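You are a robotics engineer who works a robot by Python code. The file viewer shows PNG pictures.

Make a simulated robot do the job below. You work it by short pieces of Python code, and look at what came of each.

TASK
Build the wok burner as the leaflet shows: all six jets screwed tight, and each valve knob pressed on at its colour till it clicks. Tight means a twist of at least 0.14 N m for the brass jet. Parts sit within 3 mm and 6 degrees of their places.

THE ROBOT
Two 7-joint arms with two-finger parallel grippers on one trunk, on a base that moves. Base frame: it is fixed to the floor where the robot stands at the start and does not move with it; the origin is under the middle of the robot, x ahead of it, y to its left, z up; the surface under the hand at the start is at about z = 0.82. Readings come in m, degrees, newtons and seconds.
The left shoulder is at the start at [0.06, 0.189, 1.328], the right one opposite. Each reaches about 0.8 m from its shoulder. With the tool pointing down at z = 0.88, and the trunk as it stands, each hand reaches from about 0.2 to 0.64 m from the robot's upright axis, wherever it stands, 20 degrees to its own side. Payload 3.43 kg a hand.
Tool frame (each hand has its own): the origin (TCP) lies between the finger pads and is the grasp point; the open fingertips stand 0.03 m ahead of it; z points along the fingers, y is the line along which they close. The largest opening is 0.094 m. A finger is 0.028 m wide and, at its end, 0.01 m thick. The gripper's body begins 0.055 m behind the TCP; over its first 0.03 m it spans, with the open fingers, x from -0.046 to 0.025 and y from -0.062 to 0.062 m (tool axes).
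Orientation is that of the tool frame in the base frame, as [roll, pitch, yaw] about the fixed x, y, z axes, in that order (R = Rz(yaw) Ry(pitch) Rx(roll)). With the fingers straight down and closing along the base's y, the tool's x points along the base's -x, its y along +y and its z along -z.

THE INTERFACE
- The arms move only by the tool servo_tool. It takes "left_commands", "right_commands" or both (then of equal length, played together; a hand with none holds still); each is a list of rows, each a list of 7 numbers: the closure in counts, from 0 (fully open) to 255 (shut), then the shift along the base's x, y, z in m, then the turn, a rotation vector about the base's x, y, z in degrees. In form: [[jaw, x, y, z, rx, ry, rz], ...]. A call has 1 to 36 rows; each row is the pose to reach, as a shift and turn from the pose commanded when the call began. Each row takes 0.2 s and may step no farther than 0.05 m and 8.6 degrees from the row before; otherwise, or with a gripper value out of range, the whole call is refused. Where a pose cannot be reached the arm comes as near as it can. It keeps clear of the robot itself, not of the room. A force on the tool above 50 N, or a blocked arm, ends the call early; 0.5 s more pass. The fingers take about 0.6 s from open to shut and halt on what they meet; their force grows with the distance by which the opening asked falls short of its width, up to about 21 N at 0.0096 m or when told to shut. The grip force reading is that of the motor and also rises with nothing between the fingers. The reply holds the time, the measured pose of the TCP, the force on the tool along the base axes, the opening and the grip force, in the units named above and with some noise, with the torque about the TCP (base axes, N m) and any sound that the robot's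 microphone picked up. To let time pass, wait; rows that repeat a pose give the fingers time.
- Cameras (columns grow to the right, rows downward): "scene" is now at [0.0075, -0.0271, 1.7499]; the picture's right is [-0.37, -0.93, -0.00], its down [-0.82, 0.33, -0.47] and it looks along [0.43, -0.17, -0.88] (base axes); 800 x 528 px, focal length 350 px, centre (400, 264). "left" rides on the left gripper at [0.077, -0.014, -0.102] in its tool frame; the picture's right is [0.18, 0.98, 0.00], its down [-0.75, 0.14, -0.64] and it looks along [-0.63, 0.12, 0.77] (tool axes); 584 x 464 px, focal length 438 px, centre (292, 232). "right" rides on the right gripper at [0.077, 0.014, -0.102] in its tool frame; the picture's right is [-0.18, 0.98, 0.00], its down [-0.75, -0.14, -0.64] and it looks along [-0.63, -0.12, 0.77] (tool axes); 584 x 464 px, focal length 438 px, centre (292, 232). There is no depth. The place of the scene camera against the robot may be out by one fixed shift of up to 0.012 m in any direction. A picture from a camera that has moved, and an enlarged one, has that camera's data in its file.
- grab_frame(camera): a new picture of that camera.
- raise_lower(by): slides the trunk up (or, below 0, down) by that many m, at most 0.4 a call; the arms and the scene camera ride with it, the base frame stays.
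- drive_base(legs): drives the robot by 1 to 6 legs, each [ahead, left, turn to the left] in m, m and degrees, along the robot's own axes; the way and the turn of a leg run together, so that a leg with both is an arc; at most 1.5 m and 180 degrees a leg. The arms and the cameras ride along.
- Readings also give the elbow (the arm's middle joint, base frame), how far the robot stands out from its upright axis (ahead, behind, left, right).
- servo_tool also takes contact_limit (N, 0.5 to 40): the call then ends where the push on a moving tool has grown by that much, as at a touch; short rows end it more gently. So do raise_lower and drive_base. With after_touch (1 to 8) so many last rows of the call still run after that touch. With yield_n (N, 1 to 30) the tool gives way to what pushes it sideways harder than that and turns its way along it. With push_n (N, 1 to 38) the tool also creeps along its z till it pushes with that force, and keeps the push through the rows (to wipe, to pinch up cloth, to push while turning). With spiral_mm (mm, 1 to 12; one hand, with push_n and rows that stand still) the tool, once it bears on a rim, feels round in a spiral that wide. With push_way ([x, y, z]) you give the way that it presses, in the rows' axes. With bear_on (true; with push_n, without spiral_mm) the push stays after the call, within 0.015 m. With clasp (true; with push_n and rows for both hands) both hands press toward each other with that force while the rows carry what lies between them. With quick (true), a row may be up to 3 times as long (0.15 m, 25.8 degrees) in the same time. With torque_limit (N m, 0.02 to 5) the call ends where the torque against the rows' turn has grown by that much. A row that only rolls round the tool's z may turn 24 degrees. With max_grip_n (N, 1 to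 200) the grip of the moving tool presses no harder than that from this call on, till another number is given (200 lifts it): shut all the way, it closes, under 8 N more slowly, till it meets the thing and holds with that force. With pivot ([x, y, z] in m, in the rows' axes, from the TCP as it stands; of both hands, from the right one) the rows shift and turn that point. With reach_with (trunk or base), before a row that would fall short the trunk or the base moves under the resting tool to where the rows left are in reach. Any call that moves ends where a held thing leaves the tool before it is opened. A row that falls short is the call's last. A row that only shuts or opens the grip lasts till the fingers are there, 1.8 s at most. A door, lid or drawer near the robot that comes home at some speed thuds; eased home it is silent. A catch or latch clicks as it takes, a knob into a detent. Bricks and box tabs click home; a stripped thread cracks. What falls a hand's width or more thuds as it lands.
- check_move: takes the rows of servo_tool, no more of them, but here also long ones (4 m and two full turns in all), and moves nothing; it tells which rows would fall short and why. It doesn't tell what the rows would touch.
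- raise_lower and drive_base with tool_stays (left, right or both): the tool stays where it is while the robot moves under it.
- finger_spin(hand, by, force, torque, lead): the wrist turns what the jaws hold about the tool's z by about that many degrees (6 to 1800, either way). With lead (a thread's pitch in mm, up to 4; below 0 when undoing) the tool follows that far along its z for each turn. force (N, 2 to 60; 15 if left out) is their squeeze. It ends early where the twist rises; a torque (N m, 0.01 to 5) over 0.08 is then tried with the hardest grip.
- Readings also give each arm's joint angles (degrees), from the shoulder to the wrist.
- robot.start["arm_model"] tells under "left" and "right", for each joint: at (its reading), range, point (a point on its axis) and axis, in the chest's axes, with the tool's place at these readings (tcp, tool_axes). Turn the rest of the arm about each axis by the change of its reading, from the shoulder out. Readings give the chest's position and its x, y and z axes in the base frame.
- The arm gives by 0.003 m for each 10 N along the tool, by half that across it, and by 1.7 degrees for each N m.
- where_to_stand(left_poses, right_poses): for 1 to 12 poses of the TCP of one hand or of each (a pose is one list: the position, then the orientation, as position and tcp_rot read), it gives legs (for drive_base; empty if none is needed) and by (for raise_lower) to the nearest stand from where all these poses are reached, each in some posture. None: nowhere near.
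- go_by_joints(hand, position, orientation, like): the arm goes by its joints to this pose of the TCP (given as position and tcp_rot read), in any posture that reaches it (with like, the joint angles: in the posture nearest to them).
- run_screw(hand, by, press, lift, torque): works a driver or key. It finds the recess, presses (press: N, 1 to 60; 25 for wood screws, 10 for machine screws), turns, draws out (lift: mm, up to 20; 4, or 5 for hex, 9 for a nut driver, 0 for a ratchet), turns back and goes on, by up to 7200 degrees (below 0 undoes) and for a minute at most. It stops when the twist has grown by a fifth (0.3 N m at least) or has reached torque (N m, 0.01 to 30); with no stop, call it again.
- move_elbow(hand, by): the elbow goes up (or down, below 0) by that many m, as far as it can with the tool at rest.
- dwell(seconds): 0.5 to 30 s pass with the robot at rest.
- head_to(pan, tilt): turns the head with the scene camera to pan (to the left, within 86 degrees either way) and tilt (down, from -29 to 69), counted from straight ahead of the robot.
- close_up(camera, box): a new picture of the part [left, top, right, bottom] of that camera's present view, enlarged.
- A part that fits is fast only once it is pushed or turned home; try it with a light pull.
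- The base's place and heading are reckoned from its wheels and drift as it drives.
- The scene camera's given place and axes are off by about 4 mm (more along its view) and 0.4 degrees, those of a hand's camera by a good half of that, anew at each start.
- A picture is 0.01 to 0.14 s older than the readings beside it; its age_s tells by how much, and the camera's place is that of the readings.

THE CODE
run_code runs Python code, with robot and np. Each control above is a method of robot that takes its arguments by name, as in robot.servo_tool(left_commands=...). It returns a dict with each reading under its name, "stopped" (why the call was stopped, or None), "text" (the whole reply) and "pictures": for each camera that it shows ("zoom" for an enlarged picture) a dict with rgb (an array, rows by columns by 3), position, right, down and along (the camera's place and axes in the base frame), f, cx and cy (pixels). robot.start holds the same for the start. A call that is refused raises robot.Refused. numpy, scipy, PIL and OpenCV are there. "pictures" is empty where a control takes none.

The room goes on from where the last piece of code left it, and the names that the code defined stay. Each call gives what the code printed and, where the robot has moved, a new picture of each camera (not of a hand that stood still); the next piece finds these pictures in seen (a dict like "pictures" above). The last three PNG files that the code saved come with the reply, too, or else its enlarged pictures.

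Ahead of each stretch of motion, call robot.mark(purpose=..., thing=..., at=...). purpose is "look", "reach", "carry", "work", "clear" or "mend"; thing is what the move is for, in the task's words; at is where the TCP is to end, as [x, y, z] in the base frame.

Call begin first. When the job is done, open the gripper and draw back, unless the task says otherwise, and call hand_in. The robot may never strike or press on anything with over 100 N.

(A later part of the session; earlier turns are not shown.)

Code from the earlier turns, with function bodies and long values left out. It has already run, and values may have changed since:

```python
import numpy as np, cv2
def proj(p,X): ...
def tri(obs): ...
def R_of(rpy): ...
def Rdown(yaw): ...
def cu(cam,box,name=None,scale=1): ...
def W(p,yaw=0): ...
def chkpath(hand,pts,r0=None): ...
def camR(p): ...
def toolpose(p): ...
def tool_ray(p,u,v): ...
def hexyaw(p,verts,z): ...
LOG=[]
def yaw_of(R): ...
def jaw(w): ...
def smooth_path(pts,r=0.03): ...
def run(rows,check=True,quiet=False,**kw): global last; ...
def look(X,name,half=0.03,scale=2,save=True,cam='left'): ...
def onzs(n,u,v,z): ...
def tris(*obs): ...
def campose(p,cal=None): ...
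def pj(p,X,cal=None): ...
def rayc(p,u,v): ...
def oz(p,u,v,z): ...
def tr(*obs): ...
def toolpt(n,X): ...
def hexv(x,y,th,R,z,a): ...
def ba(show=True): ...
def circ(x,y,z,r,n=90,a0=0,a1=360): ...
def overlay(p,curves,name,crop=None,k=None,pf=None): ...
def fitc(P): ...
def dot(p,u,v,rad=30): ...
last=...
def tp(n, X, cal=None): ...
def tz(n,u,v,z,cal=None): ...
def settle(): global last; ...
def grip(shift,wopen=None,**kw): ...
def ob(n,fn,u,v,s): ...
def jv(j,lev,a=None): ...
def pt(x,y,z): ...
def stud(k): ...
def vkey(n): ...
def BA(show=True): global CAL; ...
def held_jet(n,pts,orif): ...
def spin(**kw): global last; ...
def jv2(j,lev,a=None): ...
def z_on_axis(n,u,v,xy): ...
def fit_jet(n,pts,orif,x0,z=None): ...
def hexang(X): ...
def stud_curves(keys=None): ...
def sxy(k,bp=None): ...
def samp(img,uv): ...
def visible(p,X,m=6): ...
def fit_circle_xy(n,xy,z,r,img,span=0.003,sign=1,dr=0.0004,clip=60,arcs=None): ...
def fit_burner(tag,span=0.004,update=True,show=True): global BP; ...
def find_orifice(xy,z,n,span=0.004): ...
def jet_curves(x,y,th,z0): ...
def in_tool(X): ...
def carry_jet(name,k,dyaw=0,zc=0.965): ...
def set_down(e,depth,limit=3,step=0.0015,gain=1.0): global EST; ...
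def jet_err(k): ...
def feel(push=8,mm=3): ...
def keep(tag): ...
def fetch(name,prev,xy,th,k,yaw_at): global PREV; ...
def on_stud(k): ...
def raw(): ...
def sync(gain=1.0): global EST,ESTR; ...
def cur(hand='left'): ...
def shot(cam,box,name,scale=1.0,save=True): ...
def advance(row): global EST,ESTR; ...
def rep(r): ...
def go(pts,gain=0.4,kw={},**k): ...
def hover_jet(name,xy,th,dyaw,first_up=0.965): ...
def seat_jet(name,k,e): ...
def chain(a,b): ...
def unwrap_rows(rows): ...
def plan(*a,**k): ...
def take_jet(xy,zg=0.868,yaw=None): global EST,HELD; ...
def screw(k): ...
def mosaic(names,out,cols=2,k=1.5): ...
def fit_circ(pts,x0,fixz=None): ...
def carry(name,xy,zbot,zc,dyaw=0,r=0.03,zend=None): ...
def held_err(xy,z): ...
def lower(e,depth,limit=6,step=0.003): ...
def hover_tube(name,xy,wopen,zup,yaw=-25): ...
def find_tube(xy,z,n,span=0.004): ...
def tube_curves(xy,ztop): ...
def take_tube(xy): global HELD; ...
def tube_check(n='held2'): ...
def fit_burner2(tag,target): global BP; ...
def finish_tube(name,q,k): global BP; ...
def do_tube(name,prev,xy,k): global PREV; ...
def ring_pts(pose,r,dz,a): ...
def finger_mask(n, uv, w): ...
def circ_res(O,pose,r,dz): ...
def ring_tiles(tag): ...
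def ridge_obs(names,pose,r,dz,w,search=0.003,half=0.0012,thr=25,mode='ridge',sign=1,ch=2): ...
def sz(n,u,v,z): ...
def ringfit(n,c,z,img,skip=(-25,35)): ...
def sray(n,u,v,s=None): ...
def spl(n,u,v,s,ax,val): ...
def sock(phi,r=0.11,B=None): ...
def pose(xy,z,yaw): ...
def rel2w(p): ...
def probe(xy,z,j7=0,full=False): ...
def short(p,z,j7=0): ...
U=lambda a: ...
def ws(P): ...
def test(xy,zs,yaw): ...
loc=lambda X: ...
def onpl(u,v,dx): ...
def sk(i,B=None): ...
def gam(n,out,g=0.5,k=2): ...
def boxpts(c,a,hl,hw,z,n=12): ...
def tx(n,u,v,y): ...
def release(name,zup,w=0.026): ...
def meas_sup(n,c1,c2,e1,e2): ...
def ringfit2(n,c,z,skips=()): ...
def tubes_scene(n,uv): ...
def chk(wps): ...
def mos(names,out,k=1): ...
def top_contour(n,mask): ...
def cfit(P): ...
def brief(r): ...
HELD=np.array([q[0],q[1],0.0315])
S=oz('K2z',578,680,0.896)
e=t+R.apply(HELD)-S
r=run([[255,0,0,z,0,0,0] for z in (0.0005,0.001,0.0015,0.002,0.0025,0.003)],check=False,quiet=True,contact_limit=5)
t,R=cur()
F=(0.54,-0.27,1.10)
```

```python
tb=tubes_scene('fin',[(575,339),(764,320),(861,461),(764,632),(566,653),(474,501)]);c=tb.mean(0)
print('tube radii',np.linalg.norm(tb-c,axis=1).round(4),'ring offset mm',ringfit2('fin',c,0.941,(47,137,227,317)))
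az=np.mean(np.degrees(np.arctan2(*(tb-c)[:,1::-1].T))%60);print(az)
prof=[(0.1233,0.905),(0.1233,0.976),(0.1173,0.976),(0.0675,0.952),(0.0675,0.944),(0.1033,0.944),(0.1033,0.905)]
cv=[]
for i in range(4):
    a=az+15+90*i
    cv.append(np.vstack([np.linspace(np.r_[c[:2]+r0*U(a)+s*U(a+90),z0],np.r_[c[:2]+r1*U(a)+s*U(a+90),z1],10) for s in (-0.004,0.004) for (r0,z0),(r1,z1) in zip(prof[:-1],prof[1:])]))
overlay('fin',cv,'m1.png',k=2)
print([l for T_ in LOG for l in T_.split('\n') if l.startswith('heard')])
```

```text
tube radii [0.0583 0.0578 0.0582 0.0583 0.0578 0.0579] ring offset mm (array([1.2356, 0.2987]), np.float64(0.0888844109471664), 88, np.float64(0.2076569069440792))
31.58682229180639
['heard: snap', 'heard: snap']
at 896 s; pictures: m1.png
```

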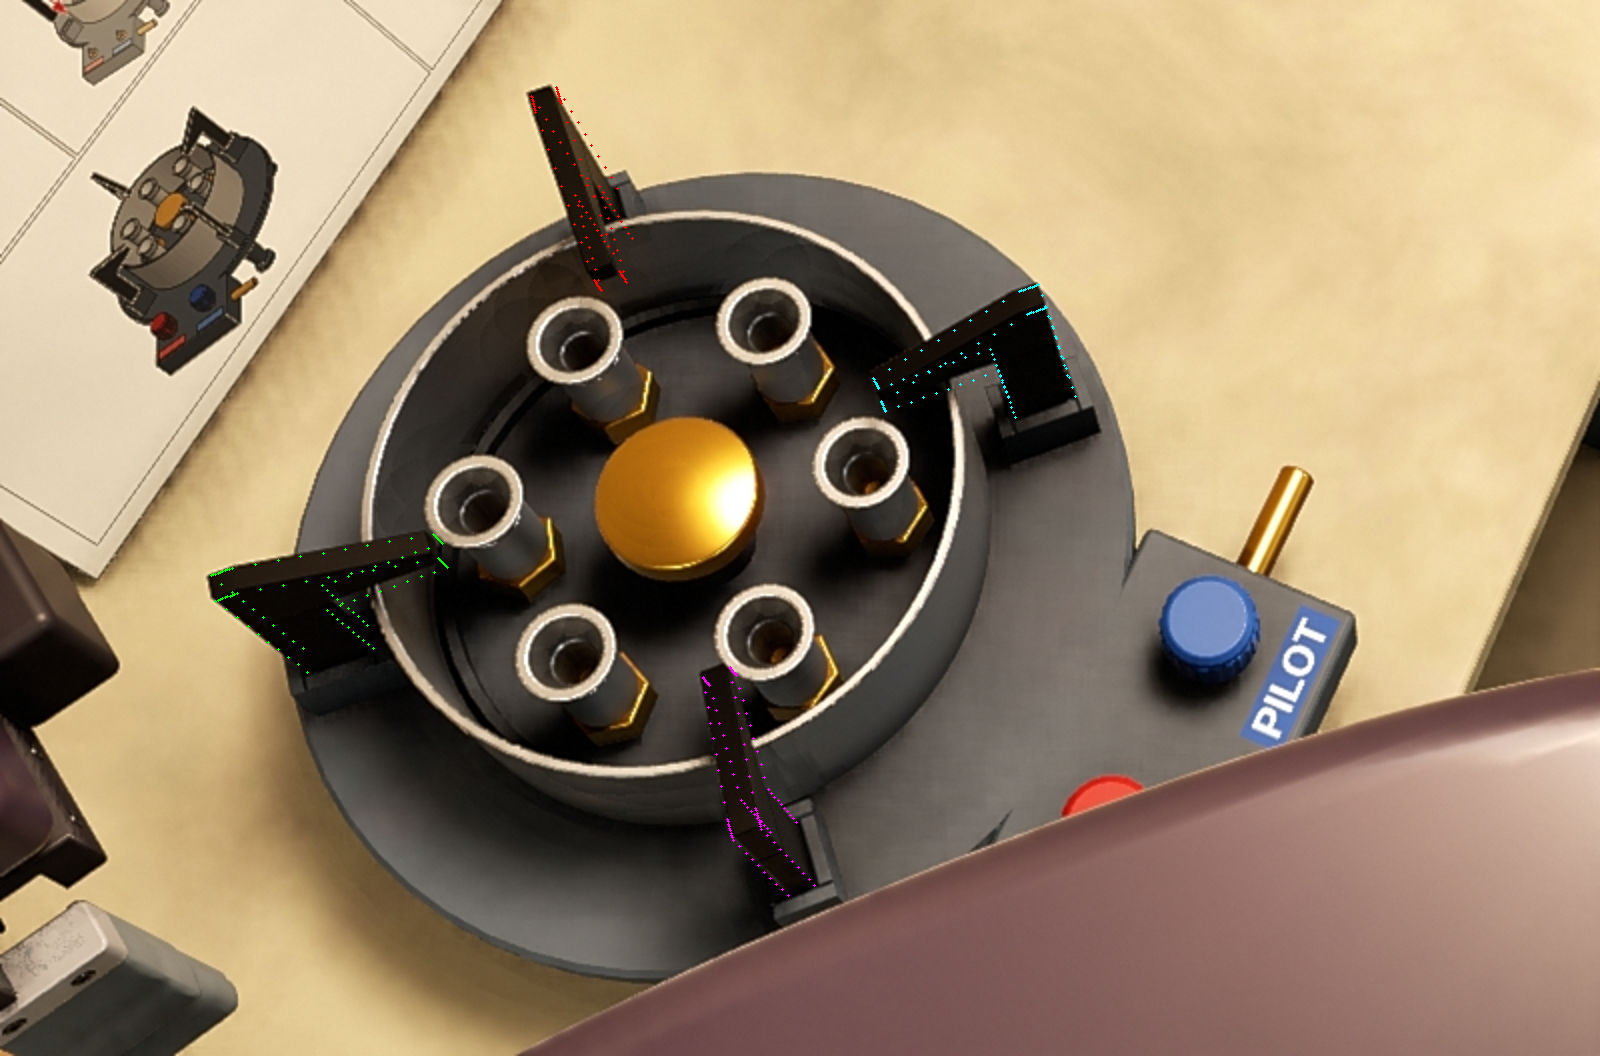

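Request:
hand_in()

```text
Handed in.
```

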